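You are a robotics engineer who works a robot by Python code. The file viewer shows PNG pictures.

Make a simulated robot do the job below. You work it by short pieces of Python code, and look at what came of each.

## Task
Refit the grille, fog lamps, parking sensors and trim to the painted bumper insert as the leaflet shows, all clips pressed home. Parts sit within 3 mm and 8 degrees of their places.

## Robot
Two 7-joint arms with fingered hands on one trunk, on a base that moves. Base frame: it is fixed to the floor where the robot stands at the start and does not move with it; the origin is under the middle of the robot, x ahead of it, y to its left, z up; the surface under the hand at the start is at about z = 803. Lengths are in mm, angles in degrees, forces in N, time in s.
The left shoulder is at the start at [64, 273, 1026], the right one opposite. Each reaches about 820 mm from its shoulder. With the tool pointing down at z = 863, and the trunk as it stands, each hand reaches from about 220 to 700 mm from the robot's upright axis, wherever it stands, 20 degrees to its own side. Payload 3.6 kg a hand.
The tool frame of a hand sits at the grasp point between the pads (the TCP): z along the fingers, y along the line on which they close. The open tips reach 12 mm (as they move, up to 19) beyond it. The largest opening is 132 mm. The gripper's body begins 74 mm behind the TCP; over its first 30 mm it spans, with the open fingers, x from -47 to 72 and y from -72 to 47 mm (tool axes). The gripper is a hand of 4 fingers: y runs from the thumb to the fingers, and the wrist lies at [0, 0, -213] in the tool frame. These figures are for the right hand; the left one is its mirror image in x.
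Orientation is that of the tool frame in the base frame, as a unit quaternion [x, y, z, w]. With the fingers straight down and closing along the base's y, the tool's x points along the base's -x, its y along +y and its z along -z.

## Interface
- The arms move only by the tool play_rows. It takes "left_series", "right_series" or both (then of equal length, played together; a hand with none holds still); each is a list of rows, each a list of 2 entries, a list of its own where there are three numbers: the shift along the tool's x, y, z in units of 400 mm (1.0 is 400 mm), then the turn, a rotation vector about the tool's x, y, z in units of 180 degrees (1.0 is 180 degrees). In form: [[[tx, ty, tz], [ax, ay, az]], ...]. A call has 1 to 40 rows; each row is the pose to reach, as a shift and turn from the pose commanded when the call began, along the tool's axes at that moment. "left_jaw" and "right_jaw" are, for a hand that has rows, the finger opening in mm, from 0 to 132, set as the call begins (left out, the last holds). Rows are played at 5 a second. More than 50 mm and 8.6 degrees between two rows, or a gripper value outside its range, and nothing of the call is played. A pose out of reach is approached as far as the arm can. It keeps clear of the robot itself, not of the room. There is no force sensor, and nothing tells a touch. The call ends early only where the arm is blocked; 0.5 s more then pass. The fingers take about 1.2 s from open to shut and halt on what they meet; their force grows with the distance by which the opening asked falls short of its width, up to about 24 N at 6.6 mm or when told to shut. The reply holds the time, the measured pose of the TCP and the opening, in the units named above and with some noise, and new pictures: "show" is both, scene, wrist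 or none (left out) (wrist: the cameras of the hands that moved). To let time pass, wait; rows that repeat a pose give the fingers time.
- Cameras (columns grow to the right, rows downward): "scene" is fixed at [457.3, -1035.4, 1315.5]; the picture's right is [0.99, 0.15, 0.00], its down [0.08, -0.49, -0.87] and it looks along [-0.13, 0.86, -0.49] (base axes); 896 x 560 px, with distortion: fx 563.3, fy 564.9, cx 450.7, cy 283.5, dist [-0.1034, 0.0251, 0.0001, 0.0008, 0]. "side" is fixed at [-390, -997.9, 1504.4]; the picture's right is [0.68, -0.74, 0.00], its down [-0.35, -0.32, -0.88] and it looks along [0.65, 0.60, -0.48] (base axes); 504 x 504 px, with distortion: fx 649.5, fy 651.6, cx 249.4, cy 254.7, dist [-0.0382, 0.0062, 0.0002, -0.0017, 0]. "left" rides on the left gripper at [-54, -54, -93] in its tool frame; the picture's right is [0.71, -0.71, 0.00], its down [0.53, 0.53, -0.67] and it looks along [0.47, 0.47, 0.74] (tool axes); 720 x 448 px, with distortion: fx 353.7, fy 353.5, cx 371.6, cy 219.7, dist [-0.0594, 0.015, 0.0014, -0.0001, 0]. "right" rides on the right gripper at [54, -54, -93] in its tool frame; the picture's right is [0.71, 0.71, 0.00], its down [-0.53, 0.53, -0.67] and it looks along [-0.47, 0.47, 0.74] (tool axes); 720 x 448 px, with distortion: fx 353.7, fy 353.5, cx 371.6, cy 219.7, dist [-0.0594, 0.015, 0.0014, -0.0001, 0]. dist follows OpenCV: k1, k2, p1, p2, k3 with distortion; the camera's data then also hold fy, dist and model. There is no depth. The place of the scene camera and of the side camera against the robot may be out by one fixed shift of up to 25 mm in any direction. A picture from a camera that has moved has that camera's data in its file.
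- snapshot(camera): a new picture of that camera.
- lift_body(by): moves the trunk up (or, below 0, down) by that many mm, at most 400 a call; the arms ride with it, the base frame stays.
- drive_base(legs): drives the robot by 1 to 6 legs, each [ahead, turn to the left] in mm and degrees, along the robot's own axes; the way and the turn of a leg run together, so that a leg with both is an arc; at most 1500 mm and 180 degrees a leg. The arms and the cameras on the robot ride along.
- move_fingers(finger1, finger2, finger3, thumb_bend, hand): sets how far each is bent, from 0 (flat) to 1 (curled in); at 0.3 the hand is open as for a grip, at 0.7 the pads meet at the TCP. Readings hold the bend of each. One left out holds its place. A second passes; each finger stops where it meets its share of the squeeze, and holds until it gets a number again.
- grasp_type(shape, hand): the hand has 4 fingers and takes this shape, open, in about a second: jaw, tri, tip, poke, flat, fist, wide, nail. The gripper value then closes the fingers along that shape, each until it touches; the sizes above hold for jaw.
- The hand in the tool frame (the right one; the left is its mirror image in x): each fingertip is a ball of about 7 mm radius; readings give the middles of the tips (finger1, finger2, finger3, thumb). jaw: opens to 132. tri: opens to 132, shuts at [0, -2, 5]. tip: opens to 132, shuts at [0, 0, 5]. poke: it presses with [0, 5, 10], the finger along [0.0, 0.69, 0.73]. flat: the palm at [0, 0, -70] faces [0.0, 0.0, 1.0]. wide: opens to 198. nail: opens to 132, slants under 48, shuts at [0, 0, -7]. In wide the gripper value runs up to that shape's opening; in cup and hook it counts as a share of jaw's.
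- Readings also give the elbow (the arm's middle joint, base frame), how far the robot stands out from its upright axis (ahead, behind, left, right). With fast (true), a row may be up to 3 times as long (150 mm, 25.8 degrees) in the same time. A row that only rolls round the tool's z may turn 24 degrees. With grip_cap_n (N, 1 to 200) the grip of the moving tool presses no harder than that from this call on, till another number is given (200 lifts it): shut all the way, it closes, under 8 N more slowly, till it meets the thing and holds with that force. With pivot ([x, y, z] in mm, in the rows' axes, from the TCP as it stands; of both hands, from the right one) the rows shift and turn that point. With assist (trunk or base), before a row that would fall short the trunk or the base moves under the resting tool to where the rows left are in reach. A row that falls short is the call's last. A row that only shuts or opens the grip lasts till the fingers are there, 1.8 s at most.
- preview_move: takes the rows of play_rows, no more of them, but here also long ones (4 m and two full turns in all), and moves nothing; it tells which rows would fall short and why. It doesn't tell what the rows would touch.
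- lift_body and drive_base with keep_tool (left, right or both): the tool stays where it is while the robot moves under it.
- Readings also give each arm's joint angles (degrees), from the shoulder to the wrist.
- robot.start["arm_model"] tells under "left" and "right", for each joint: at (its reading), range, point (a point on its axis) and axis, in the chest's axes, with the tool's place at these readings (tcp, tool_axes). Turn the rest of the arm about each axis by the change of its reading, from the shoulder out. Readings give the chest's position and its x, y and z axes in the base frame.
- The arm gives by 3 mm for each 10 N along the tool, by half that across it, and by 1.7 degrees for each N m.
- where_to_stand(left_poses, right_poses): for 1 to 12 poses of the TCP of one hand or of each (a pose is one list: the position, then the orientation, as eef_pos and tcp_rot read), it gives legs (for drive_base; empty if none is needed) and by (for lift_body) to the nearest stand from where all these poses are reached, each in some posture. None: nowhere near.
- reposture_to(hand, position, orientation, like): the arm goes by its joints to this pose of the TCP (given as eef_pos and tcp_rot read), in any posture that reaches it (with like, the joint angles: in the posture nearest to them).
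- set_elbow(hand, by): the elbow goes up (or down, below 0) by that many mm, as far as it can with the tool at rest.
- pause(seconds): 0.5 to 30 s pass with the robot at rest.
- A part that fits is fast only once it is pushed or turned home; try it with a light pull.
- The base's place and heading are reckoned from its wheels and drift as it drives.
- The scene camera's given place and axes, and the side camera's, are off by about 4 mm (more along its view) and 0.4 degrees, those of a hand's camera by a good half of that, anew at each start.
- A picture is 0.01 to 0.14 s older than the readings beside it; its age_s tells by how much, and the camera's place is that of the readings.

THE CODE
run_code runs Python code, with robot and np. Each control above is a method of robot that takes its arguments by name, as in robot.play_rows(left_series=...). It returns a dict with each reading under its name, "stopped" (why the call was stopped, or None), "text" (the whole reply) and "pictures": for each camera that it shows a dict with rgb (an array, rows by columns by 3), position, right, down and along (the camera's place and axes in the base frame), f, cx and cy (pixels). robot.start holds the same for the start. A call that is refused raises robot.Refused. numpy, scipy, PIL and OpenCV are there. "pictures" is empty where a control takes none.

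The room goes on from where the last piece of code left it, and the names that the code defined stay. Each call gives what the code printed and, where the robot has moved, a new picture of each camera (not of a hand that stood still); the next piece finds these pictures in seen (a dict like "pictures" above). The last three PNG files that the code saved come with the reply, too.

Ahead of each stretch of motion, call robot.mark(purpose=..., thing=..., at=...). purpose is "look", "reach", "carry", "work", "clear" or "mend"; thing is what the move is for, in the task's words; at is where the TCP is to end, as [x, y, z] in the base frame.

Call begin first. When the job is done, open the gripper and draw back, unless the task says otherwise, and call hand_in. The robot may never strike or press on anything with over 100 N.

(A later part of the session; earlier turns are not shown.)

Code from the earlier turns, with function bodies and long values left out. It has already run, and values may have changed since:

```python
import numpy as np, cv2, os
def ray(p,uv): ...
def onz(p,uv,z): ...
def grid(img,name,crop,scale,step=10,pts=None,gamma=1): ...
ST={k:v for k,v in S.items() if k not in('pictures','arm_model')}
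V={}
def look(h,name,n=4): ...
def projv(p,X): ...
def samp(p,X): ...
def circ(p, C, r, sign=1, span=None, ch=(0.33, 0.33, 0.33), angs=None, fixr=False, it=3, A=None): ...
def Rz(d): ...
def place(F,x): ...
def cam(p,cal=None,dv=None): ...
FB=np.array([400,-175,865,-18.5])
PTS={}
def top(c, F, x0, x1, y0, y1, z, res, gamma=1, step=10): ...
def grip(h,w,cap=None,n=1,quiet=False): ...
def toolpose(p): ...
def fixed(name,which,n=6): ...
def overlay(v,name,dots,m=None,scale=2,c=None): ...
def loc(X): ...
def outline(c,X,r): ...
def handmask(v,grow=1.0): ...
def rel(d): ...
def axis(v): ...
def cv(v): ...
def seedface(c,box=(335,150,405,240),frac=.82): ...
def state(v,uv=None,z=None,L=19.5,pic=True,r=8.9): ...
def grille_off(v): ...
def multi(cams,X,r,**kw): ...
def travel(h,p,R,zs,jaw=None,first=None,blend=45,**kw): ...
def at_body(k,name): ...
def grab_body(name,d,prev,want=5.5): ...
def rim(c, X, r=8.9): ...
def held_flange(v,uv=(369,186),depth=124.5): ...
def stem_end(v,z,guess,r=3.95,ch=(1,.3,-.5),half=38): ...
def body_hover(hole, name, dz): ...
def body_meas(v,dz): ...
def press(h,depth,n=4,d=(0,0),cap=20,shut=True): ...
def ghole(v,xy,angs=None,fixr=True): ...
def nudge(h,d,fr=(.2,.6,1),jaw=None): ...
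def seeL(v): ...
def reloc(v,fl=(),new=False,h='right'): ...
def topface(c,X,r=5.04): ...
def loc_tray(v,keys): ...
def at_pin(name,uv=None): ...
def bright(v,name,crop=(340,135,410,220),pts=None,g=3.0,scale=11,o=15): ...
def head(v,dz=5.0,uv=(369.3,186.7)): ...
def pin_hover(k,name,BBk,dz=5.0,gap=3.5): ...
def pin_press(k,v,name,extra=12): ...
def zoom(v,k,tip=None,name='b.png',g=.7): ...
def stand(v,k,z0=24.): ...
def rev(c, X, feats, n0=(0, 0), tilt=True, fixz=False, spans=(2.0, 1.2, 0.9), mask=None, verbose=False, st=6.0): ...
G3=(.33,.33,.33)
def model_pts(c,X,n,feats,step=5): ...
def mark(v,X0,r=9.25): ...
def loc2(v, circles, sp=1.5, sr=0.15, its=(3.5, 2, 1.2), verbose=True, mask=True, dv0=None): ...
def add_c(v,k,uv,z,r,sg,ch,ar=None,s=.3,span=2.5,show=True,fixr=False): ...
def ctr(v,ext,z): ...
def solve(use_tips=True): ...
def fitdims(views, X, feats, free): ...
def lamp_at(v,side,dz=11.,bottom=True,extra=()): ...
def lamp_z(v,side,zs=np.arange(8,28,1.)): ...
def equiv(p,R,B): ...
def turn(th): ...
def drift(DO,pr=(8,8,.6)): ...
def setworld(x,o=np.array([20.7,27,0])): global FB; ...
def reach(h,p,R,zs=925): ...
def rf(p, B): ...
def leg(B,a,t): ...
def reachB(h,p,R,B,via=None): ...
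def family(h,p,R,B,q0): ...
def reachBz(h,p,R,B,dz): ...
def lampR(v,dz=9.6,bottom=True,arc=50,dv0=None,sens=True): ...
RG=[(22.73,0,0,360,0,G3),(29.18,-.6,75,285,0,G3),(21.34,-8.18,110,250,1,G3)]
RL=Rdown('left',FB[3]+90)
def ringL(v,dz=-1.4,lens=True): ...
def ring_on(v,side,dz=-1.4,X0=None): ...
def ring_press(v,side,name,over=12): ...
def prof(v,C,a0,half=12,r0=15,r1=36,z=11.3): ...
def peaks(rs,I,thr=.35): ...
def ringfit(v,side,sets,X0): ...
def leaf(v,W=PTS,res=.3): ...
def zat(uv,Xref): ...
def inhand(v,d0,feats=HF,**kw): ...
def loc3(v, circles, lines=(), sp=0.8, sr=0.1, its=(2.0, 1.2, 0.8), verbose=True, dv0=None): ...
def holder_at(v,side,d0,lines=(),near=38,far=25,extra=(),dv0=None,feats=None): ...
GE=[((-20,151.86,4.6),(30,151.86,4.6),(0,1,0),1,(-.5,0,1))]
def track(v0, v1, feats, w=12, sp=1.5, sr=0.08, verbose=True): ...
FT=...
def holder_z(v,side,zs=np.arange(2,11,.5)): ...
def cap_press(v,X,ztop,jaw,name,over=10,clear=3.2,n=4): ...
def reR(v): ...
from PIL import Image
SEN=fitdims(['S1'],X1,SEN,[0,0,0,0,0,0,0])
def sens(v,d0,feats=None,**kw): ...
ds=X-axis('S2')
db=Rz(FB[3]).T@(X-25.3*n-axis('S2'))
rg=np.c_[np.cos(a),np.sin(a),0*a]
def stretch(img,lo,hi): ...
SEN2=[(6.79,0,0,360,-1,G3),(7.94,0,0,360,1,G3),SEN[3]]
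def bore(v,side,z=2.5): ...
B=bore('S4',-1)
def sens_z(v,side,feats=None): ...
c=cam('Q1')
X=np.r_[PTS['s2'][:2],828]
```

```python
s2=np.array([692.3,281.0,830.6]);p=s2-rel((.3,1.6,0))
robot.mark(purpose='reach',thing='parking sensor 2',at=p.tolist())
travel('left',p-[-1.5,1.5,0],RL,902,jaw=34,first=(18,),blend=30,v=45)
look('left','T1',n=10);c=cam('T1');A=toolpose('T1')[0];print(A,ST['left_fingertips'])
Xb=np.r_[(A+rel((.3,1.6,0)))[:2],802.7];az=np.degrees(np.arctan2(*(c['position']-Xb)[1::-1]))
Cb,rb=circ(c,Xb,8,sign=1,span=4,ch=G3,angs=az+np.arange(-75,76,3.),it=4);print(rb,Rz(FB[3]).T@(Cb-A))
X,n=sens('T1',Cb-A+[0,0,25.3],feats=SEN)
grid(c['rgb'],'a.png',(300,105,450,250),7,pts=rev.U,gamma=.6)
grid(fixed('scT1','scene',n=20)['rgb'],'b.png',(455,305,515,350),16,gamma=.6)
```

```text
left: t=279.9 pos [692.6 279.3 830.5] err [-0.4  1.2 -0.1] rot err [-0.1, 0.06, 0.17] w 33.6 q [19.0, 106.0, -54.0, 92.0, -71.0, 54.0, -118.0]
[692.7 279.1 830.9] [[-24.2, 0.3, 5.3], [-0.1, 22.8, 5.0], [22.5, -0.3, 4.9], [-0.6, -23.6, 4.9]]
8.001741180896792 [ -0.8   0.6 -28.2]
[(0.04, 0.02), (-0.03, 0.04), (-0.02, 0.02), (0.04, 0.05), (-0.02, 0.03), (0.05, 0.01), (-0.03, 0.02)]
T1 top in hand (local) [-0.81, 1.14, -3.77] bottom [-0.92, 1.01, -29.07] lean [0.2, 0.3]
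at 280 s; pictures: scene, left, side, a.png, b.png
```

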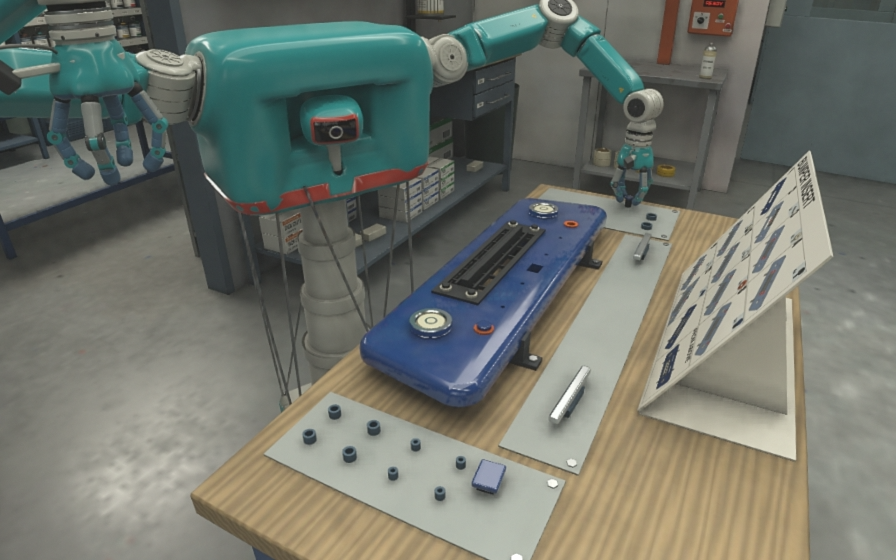

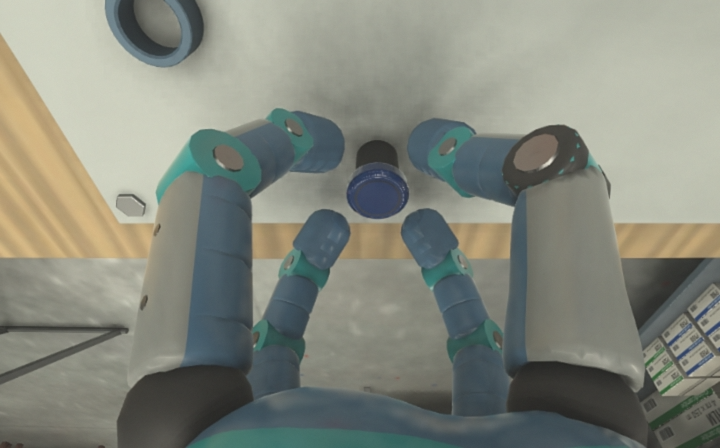

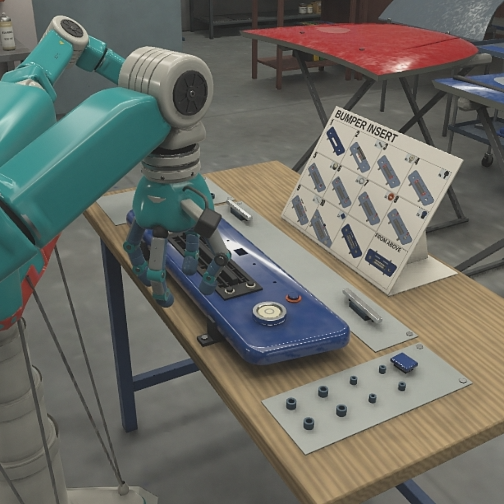

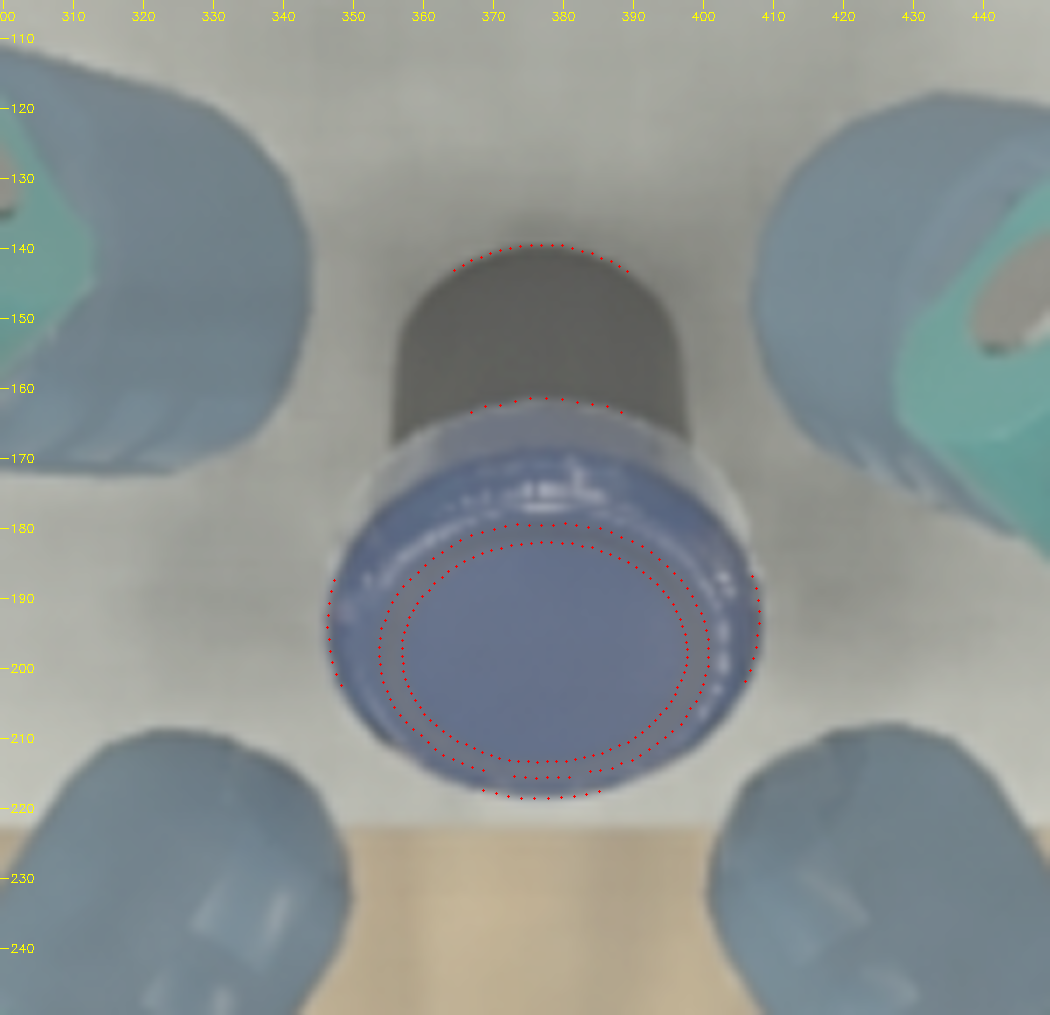

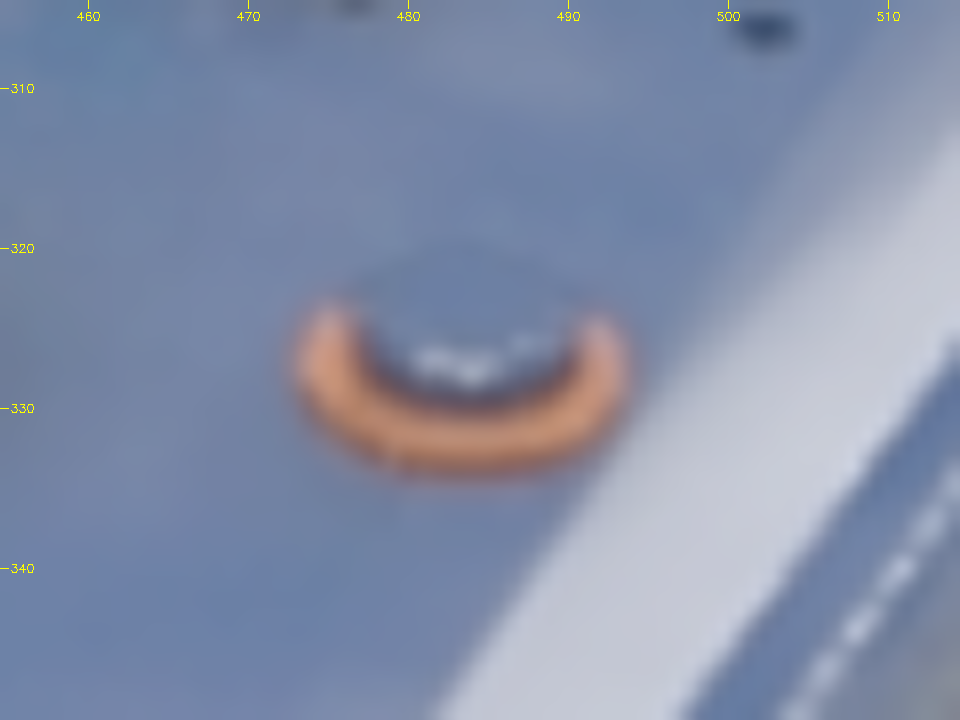

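```python
grip('left',0,cap=2.5)
look('left','T2',n=10);print(ST['left_fingertips'])
X,n=sens('T2',ds);ds2=X-axis('T2');db2=Rz(FB[3]).T@(X-25.3*n-axis('T2'))
grid(cv('T2')['rgb'],'c.png',(310,120,440,240),6,pts=rev.U,gamma=.6)
if -4.5<ds2[2]<-1.5 and np.degrees(np.hypot(*n[:2]))<3:
    p=place(FB,np.array([74,205.3,2.3+4.2])-db2)
    robot.mark(purpose='carry',thing='parking sensor 2',at=p.tolist())
    travel('left',p-[-.8,1.6,0],RL,912,first=(3,10,24),blend=25,v=42)
    look('left','T3',n=20);c=cam('T3');print(ST['left_fingertips'])
    overlay('T3','b.png',place(FB,np.r_[(5.9,235.2,11.3)+9.03*rg,(5.9,235.2,13)+22.8*rg,(74,205.3,2.3)+14.1*rg]))
    grid(c['rgb'],'a.png',(310,100,440,240),7,pts=np.r_[outline(c,place(FB,(74,205.3,2.3)),14.1),outline(c,place(FB,(74,205.3,2.3)),8.45)],gamma=.6)
```

```text
left: t=281.2 pos [691.  279.2 831.2] err [-2.   1.1  0.6] rot err [0.06, 0.1, 0.01] w 18.2 q [19.0, 106.0, -54.0, 92.0, -71.0, 54.0, -118.0]
[[-15.9, -0.5, 5.0], [0.7, 14.9, 4.8], [13.4, 0.1, 4.9], [-0.7, -15.0, 4.8]]
[(0.03, 0.03), (-0.03, 0.03), (-0.0, 0.03), (0.01, 0.03), (0.0, 0.03)]
T2 top in hand (local) [0.38, 1.43, -3.38] bottom [0.41, 1.57, -28.68] lean [-0.1, -0.3]
left: t=284.6 pos [539.9   7.9 894.1] err [-0.3  0.5  0.2] rot err [0.02, 0.26, 0.11] w 18.0 q [46.0, 78.0, -44.0, 121.0, -96.0, 90.0, -57.0]
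[[-15.9, -0.5, 5.0], [0.7, 14.9, 4.8], [13.4, 0.1, 4.9], [-0.7, -15.0, 4.8]]
at 285 s; pictures: scene, left, side, c.png, b.png, a.png
```

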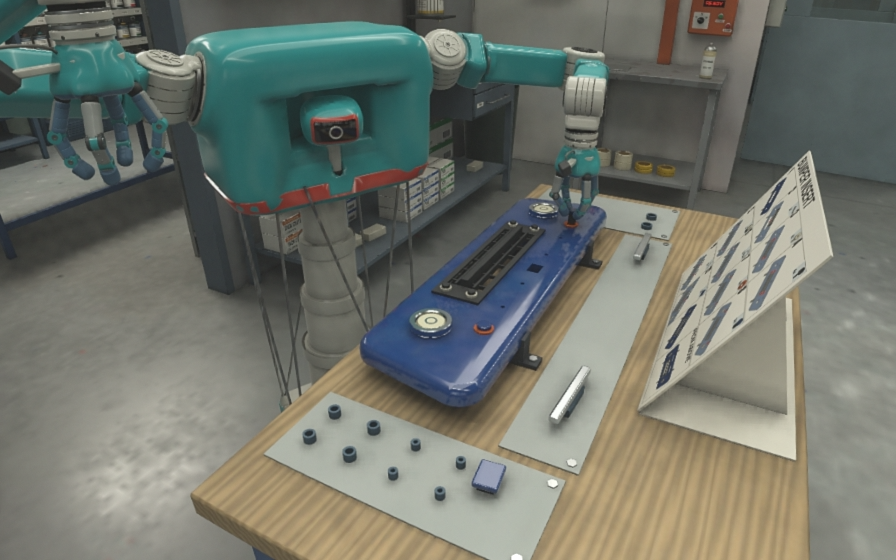

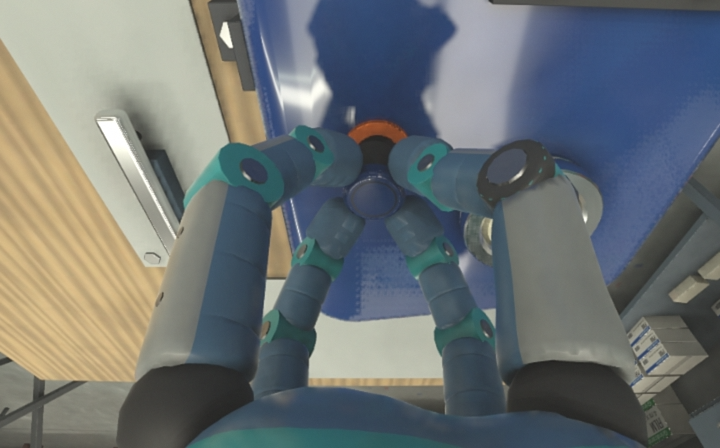

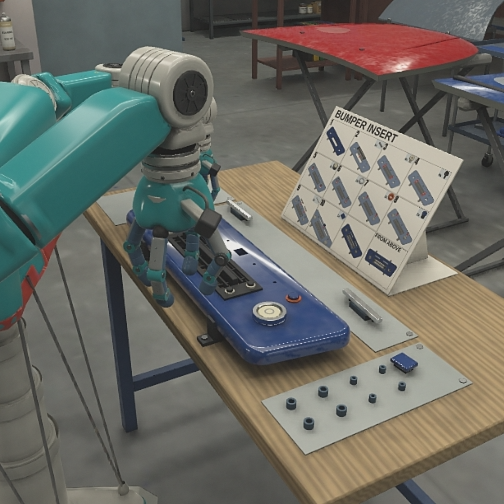

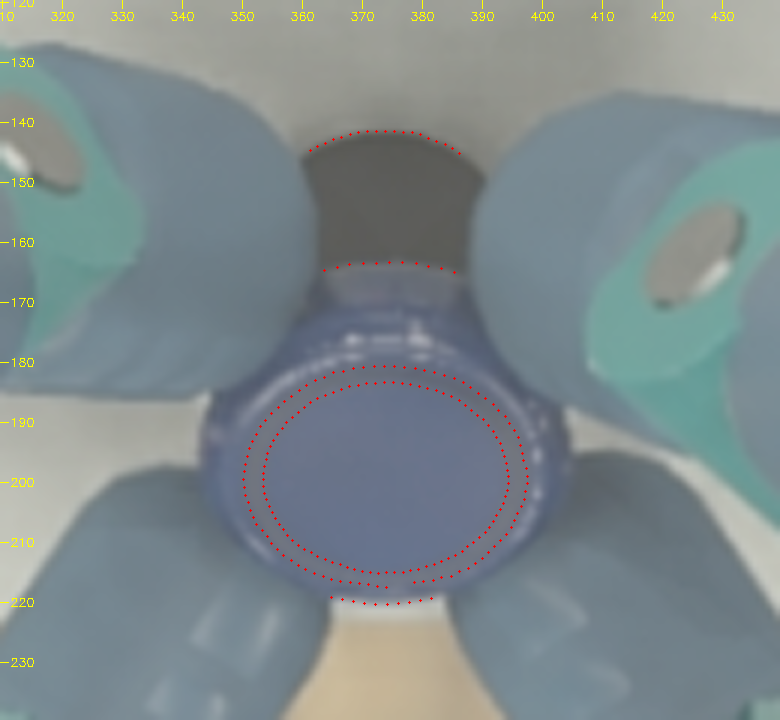

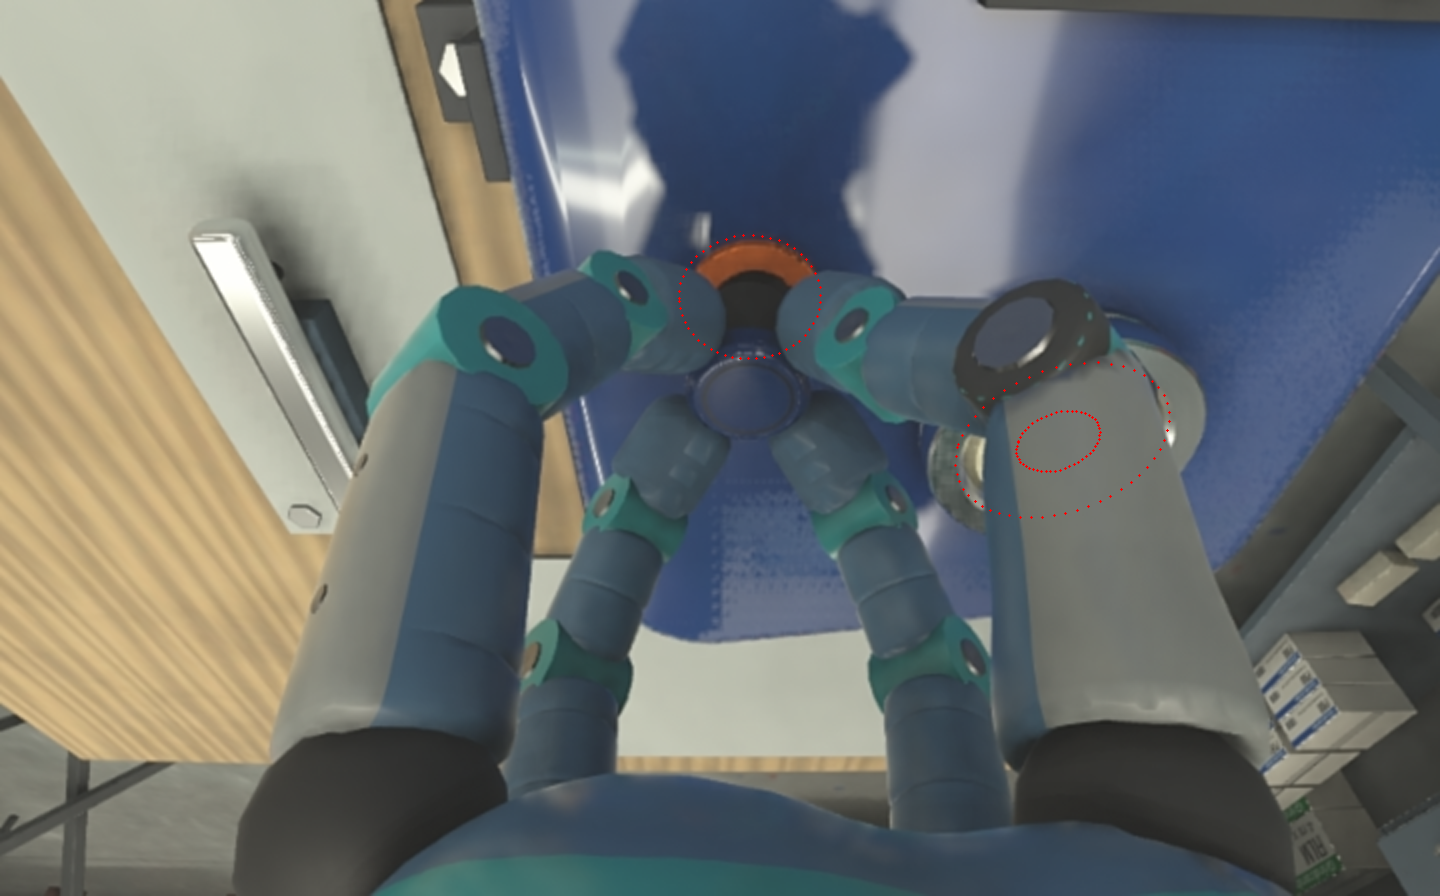

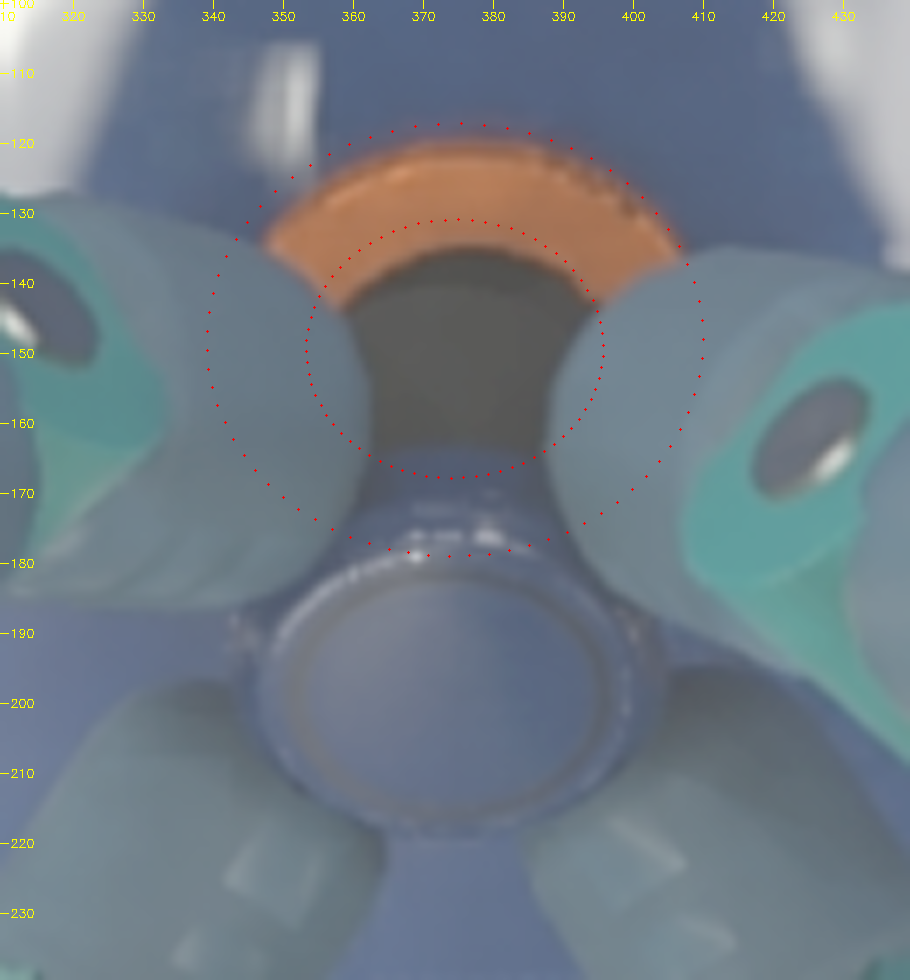

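```python
FT2=[FT[0],FT[1],FT[2],FT[4],FT[5],FT[6]]
track('P4','T3',FT2,sr=.15);B=bore('T3',1)
print('foot',np.round(loc(axis('T3'))+db2-[B[0],B[1],2.5],2).tolist())
X,n=sens('T3',ds2);print('foot',np.round(loc(X-25.3*n)-[B[0],B[1],2.5],2).tolist())
c=cv('T3');grid(stretch(c['rgb'],25,60),'a.png',(340,115,410,185),13,pts=np.r_[bore.U,rev.U])
overlay('T3','b.png',np.array([onz(cv('P4'),uv,z) for uv,z,*_ in FT2]),c=c)
```

```text
T3 res [[22.7, 17.5], [-5.4, -0.1], [0.1, -2.5], [-1.2, 0.3], [-0.0, -0.6], [-0.1, 0.2]] rot [-0.07, 0.08, 0.19] step [2.21, -1.57, 12.87] axis [ 75.3 204.6  36.2]
bore [74.09, 206.59, 2.5] flange foot [74.02, 206.99, 0.3]
foot [1.6, -0.45, 5.03]
[(0.01, 0.06), (0.0, 0.04), (-0.19, 0.21), (-0.02, 0.03), (0.34, 0.11)]
T3 top in hand (local) [0.35, 2.06, -4.28] bottom [-0.04, 2.54, -29.57] lean [0.9, -1.1]
foot [1.15, 0.52, 4.14]
at 285 s; pictures: a.png, b.png
```

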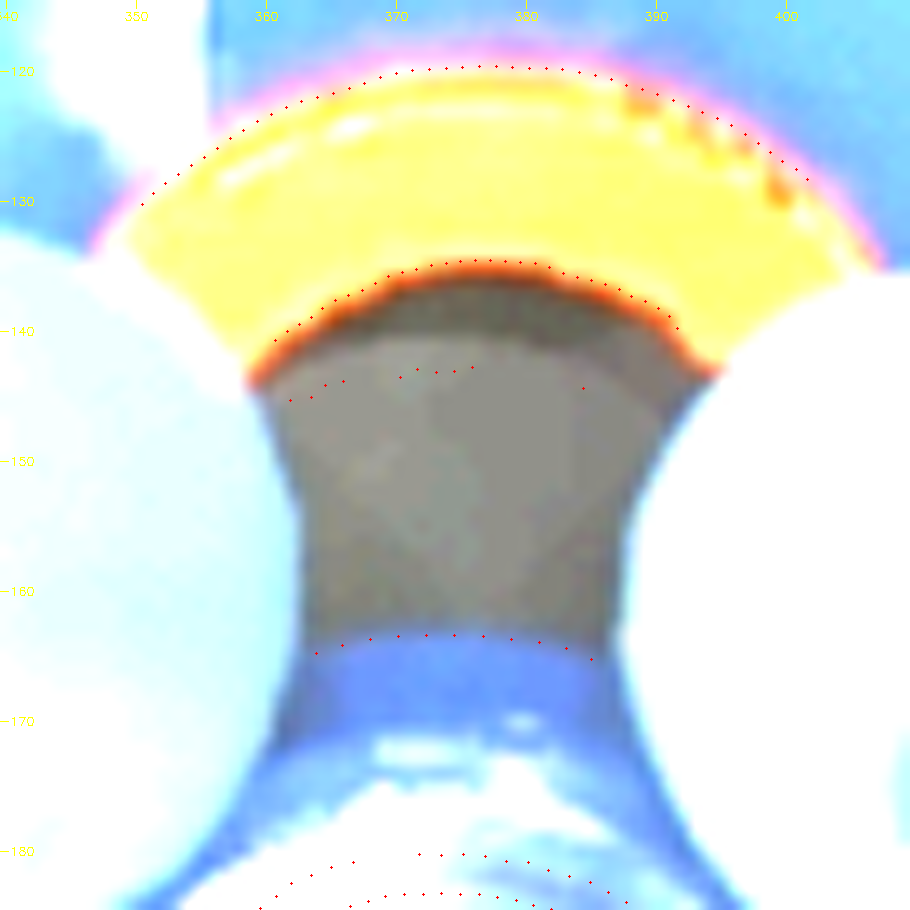

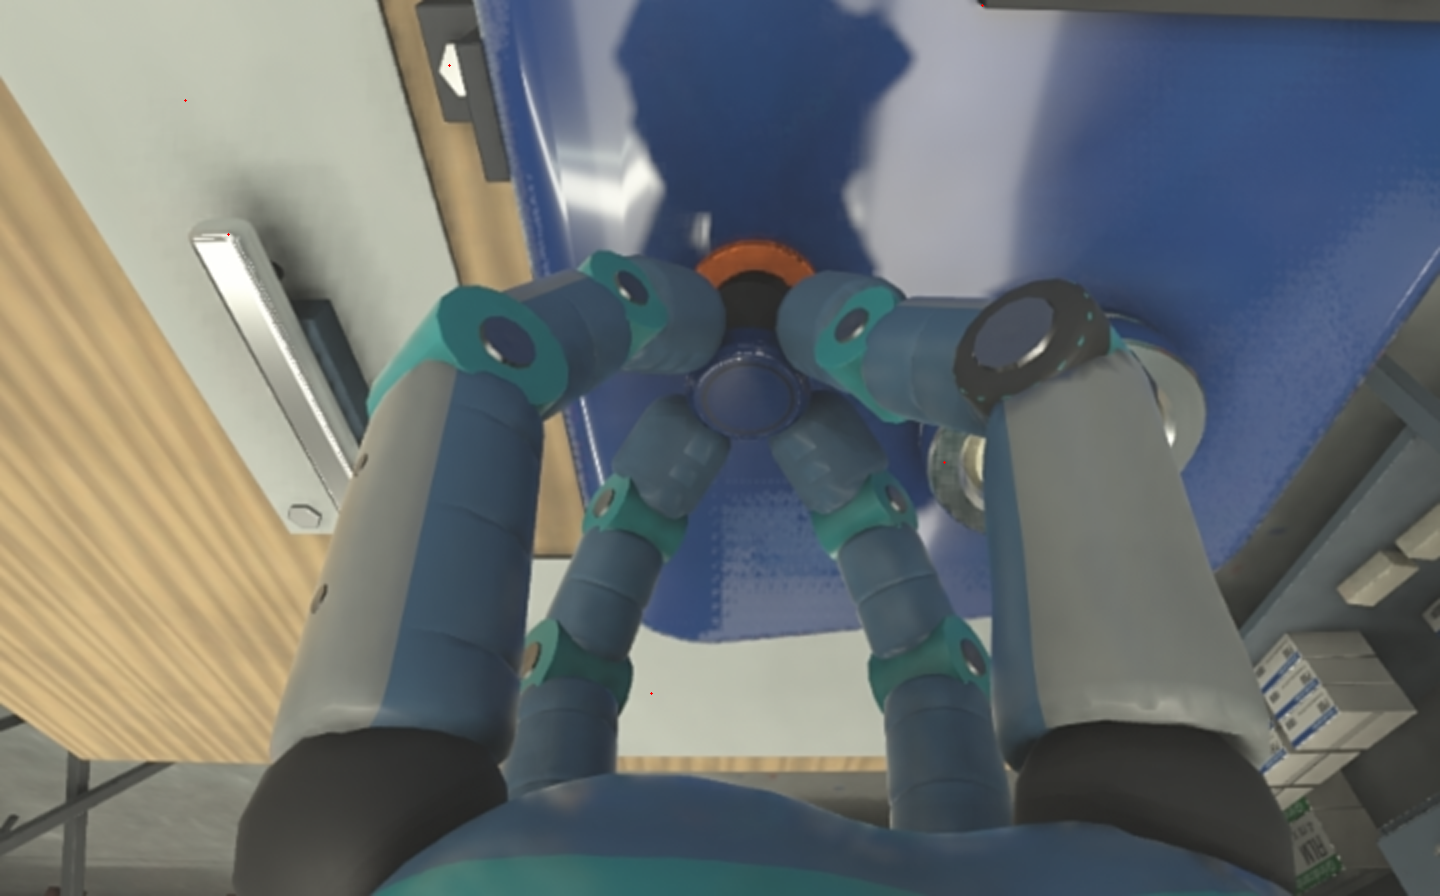

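```python
HL=[((73.9,205.3,2.5),8.8,1,(1,0,0),(-40,40)),((74,205.3,.3),14.0,-1,(1,0,-1),(-42,42))]
def reL(v):
    loc3(v,HL,GE,its=(3,2,1.2),sp=1.5,sr=.08);a=loc(axis(v));print('axis',np.round(a,2).tolist(),'foot',np.round(a+db2-[74,205.3,2.5],2).tolist())
    c=cv(v);X=axis(v)+rel(db2);az=np.degrees(np.arctan2(*(c['position']-X)[1::-1]))
    C,r=circ(c,X,8,sign=-1,span=1.,ch=G3,angs=az+np.arange(-40,41,3.),fixr=True);reL.U=projv(c,circ.pts);print('foot seen',np.round(loc(C)-[74,205.3,2.5],2).tolist())
    grid(stretch(c['rgb'],25,60),'a.png',(340,115,410,185),13,pts=np.r_[loc3.U,reL.U])
reL('T3');print(loc(toolpose('T3')[0]),loc(V['T3']['pose'][0]))
```

```text
T3 dv [0.84, -0.69, -2.31] [0.01, -0.03, 0.05] [(16, 0.09, 0.06), (27, -0.07, 0.04), (4, -0.06, 0.01)]
axis [75.05, 204.38, 33.45] foot [1.47, 0.64, 2.26]
foot seen [1.22, 0.16, 2.26]
[ 74.1 205.1  35.8] [ 74.4 202.9  35.4]
at 285 s; pictures: a.png
```

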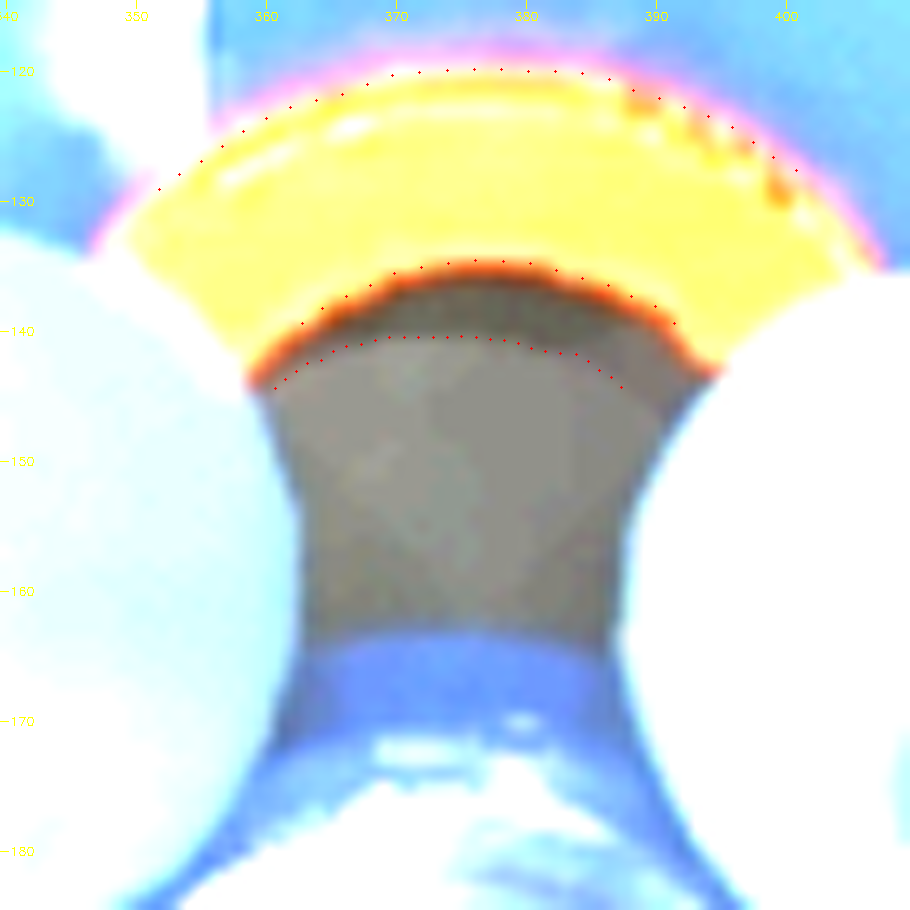

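```python
print(RG)
ims=[]
for v in ('P4','P6','T3'):
    c=cv(v);ims.append(top(c,FB,-35,45,195,275,13,.16,gamma=.7))
    a=np.arange(0,6.3,.06)
    for r in (29.4,22.8):
        for t_ in a:
            x,y=5.9+r*np.cos(t_),235.2+r*np.sin(t_);cv2.circle(ims[-1],(int(round((275-y)/.16)),int(round((45-x)/.16))),1,(255,0,0),-1)
Image.fromarray(np.hstack(ims)).save('a.png')
ims=[top(cv(v),FB,10,60,135,175,4.6,.1,gamma=.6) for v in ('P4','P6','T3')];Image.fromarray(np.hstack(ims)).save('b.png')
ims=[top(cv(v),FB,170,240,190,350,802.7-FB[2],.2,gamma=.8) for v in ('P4','P6','T3')];Image.fromarray(np.vstack(ims)).save('c.png')
```

```text
[(22.73, 0, 0, 360, 0, (0.33, 0.33, 0.33)), (29.18, -0.6, 75, 285, 0, (0.33, 0.33, 0.33)), (21.34, -8.18, 110, 250, 1, (0.33, 0.33, 0.33))]
at 285 s; pictures: a.png, b.png, c.png
```

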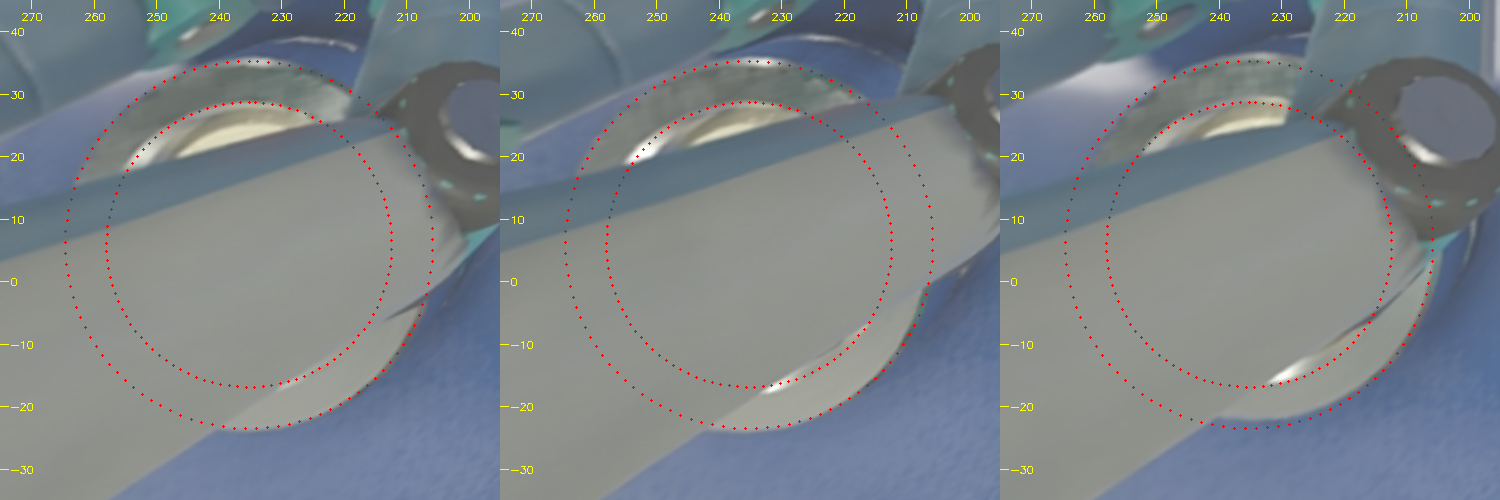

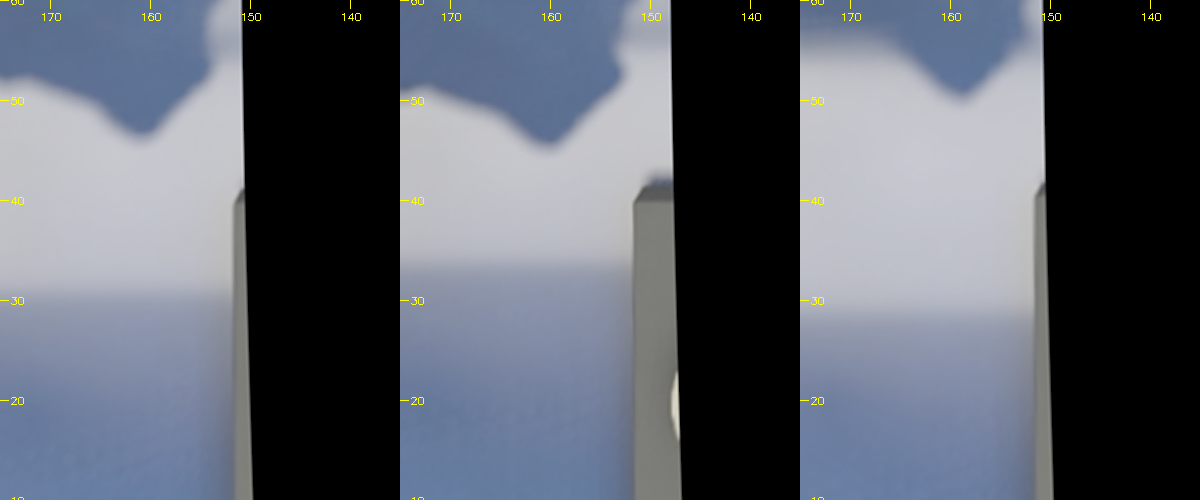

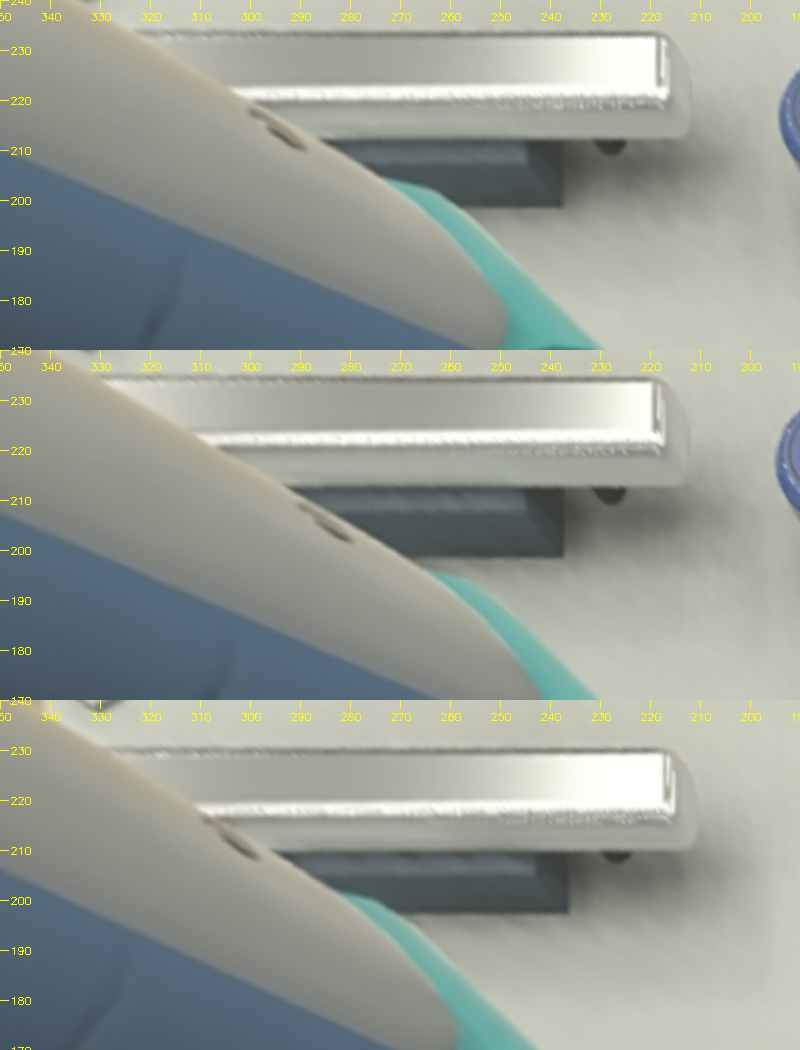

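```python
nudge('left',(-1.15,.5,-2.8))
look('left','T4',n=24)
def reL(v):
    RO=[((5.9,235.2,12.6),29.4,-1,(1,0,-1),(75,135))]
    c=cam(v);az=np.degrees(np.arctan2(*(c['position']-place(FB,(5.9,235.2,0)))[1::-1]))-FB[3]
    RO=[((5.8,235.3,13),29.45,-1,(1,0,-1),(-170-az,-115-az))]
    loc3(v,RO,GE+[((198.7,242,802.7-FB[2]),(198.7,262,802.7-FB[2]),(-1,0,0),1,G3)],its=(3,2,1.2),sp=1.5,sr=.08);a=loc(axis(v));U=loc3.U
    B=bore(v,1);B[1]+=.25;print('axis',np.round(a,2).tolist(),'foot',np.round(a+db2-B,2).tolist())
    c=cv(v);X=axis(v)+rel(db2);az=np.degrees(np.arctan2(*(c['position']-X)[1::-1]))
    C,r=circ(c,X,8,sign=-1,span=.8,ch=G3,angs=az+np.arange(-40,41,3.),fixr=True);reL.U=projv(c,circ.pts);print('foot seen',np.round(loc(C)-B,2).tolist())
    grid(stretch(c['rgb'],25,60),'a.png',(340,115,410,185),13,pts=np.r_[bore.U,reL.U]);grid(c['rgb'],'b.png',(0,0,720,448),2,step=0,pts=U)
for v in ('T3','T4'): reL(v)
```

```text
left: t=285.7 pos [537.9   8.8 892. ] err [-1.4  0.6  0.9] rot err [0.02, 0.26, 0.11] w 18.0 q [45.0, 78.0, -44.0, 121.0, -96.0, 90.0, -57.0]
T3 dv [1.39, -0.79, -0.25] [0.01, 0.06, 0.04] [(36, 0.0, 0.05), (4, 0.12, 0.02), (4, -0.02, 0.01)]
bore [74.29, 205.87, 2.5] flange foot [74.23, 206.36, 0.3]
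axis [75.41, 204.27, 35.52] foot [1.53, -0.28, 4.34]
foot seen [1.26, -0.76, 4.34]
T4 dv [1.73, 0.61, 0.01] [0.0, 0.12, 0.05] [(36, 0.02, 0.04), (4, 0.15, 0.02), (4, -0.04, 0.01)]
bore [74.24, 205.77, 2.5] flange foot [74.26, 206.22, 0.3]
axis [74.21, 204.72, 32.21] foot [0.38, 0.27, 1.03]
foot seen [0.18, -0.07, 1.03]
at 286 s; pictures: scene, left, side, a.png, b.png
```

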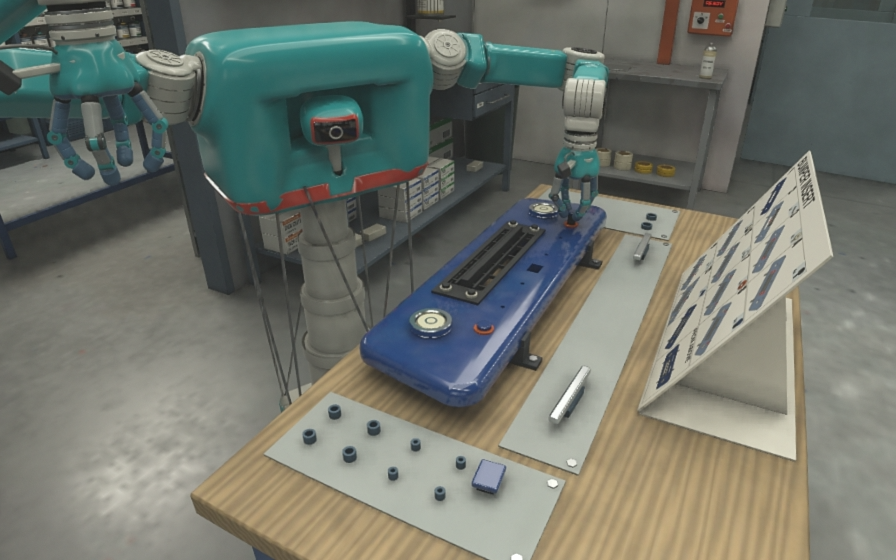

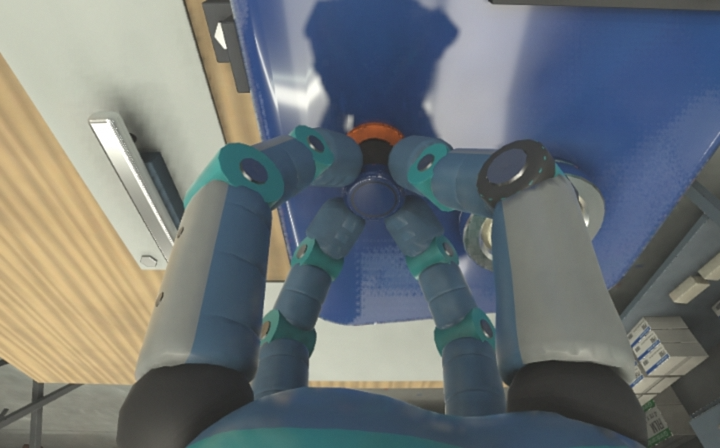

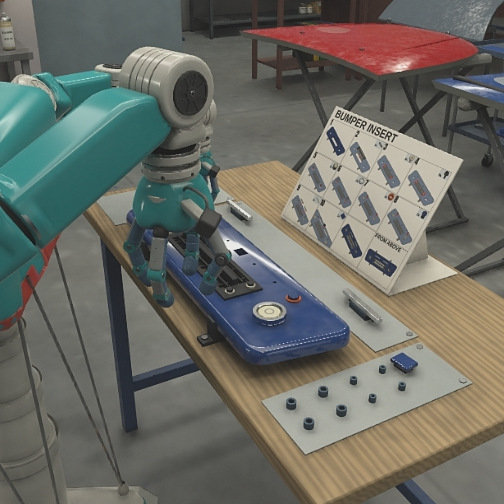

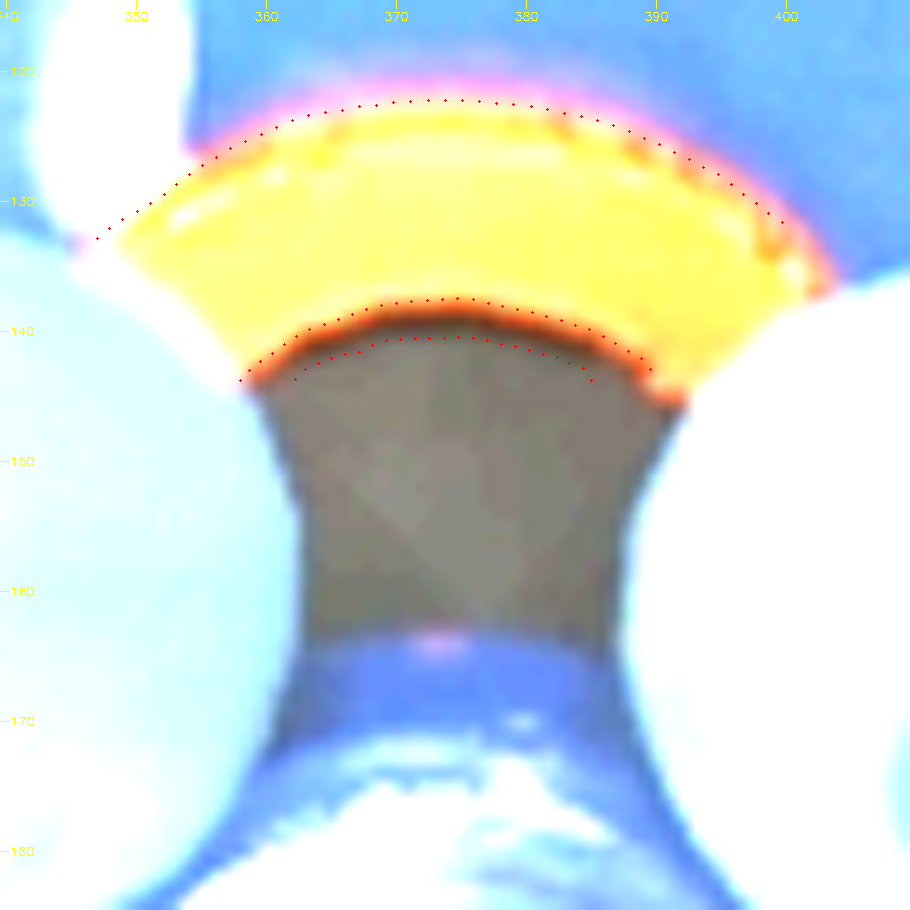

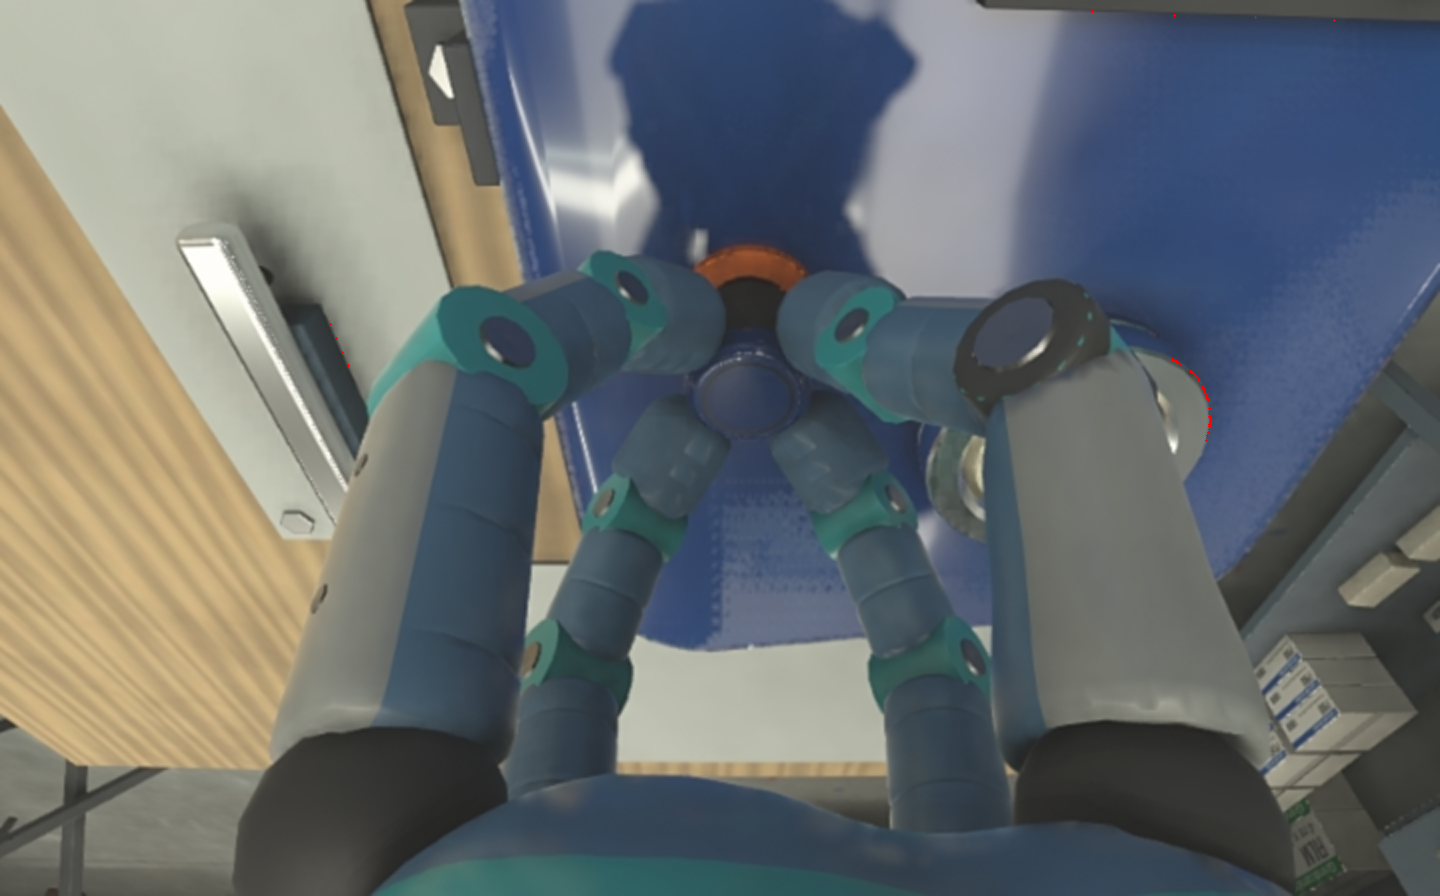

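```python
nudge('left',(-.15,0,-9.0),fr=(.12,.35,.67,1))
look('left','T5',n=12)
def reL2(v):
    c=cam(v);az=np.degrees(np.arctan2(*(c['position']-place(FB,(5.9,235.2,0)))[1::-1]))-FB[3]
    loc3(v,[((5.8,235.3,13),29.45,-1,(1,0,-1),(-170-az,-120-az))],GE+[((198.7,242,802.7-FB[2]),(198.7,262,802.7-FB[2]),(-1,0,0),1,G3)],its=(3,2,1.2),sp=1.5,sr=.08);print('axis',np.round(loc(axis(v)),2).tolist())
reL2('T5')
X,n=sens('T5',ds2,feats=[SEN[0],SEN[1],SEN[3]],tilt=False);print(loc(X),ST['left_fingertips'])
grid(cv('T5')['rgb'],'b.png',(310,110,440,240),8,pts=rev.U,gamma=.6)
if loc(X)[2]<21.5 and abs(loc(X)[0]-74)<1.5:
    grip('left',32)
    look('left','T6',n=12);reL2('T6')
    t=sens_z('T6',1,feats=[SEN[0],SEN[1]])
```

```text
left: t=286.8 pos [537.8   8.7 881.9] err [-1.3  0.4 -0.2] rot err [0.02, 0.26, 0.11] w 18.4 q [44.0, 77.0, -45.0, 121.0, -97.0, 89.0, -57.0]
T5 dv [2.13, -0.2, -0.37] [0.01, 0.14, 0.07] [(33, 0.01, 0.06), (4, 0.13, 0.01), (4, -0.04, 0.02)]
axis [73.86, 205.02, 22.74]
[(0.0, 0.04), (-0.0, 0.03), (-0.01, 0.02)]
T5 top in hand (local) [0.37, 1.96, -3.9] bottom [0.37, 1.96, -29.2] lean [0.0, 0.0]
[ 74.2 207.   18.8] [[-15.9, -0.5, 5.0], [0.7, 14.9, 4.8], [13.4, 0.1, 4.9], [-0.7, -15.0, 4.8]]
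left: t=288.0 pos [537.8   8.7 882.2] err [-1.3  0.4  0.1] rot err [0.02, 0.26, 0.11] w 31.3 q [44.0, 77.0, -45.0, 121.0, -97.0, 89.0, -57.0]
T6 dv [2.08, -0.11, -0.28] [0.01, 0.12, 0.08] [(33, -0.01, 0.09), (4, 0.14, 0.02), (4, -0.07, 0.25)]
axis [73.87, 205.09, 23.12]
[(-0.05, 0.04), (0.04, 0.03)]
z0 9.25 top by size [ 74.  205.8   8.6] if centred [ 74.  205.3   9.3] axis [ 73.9 205.1  23.1]
at 288 s; pictures: scene, left, side, b.png, a.png
```

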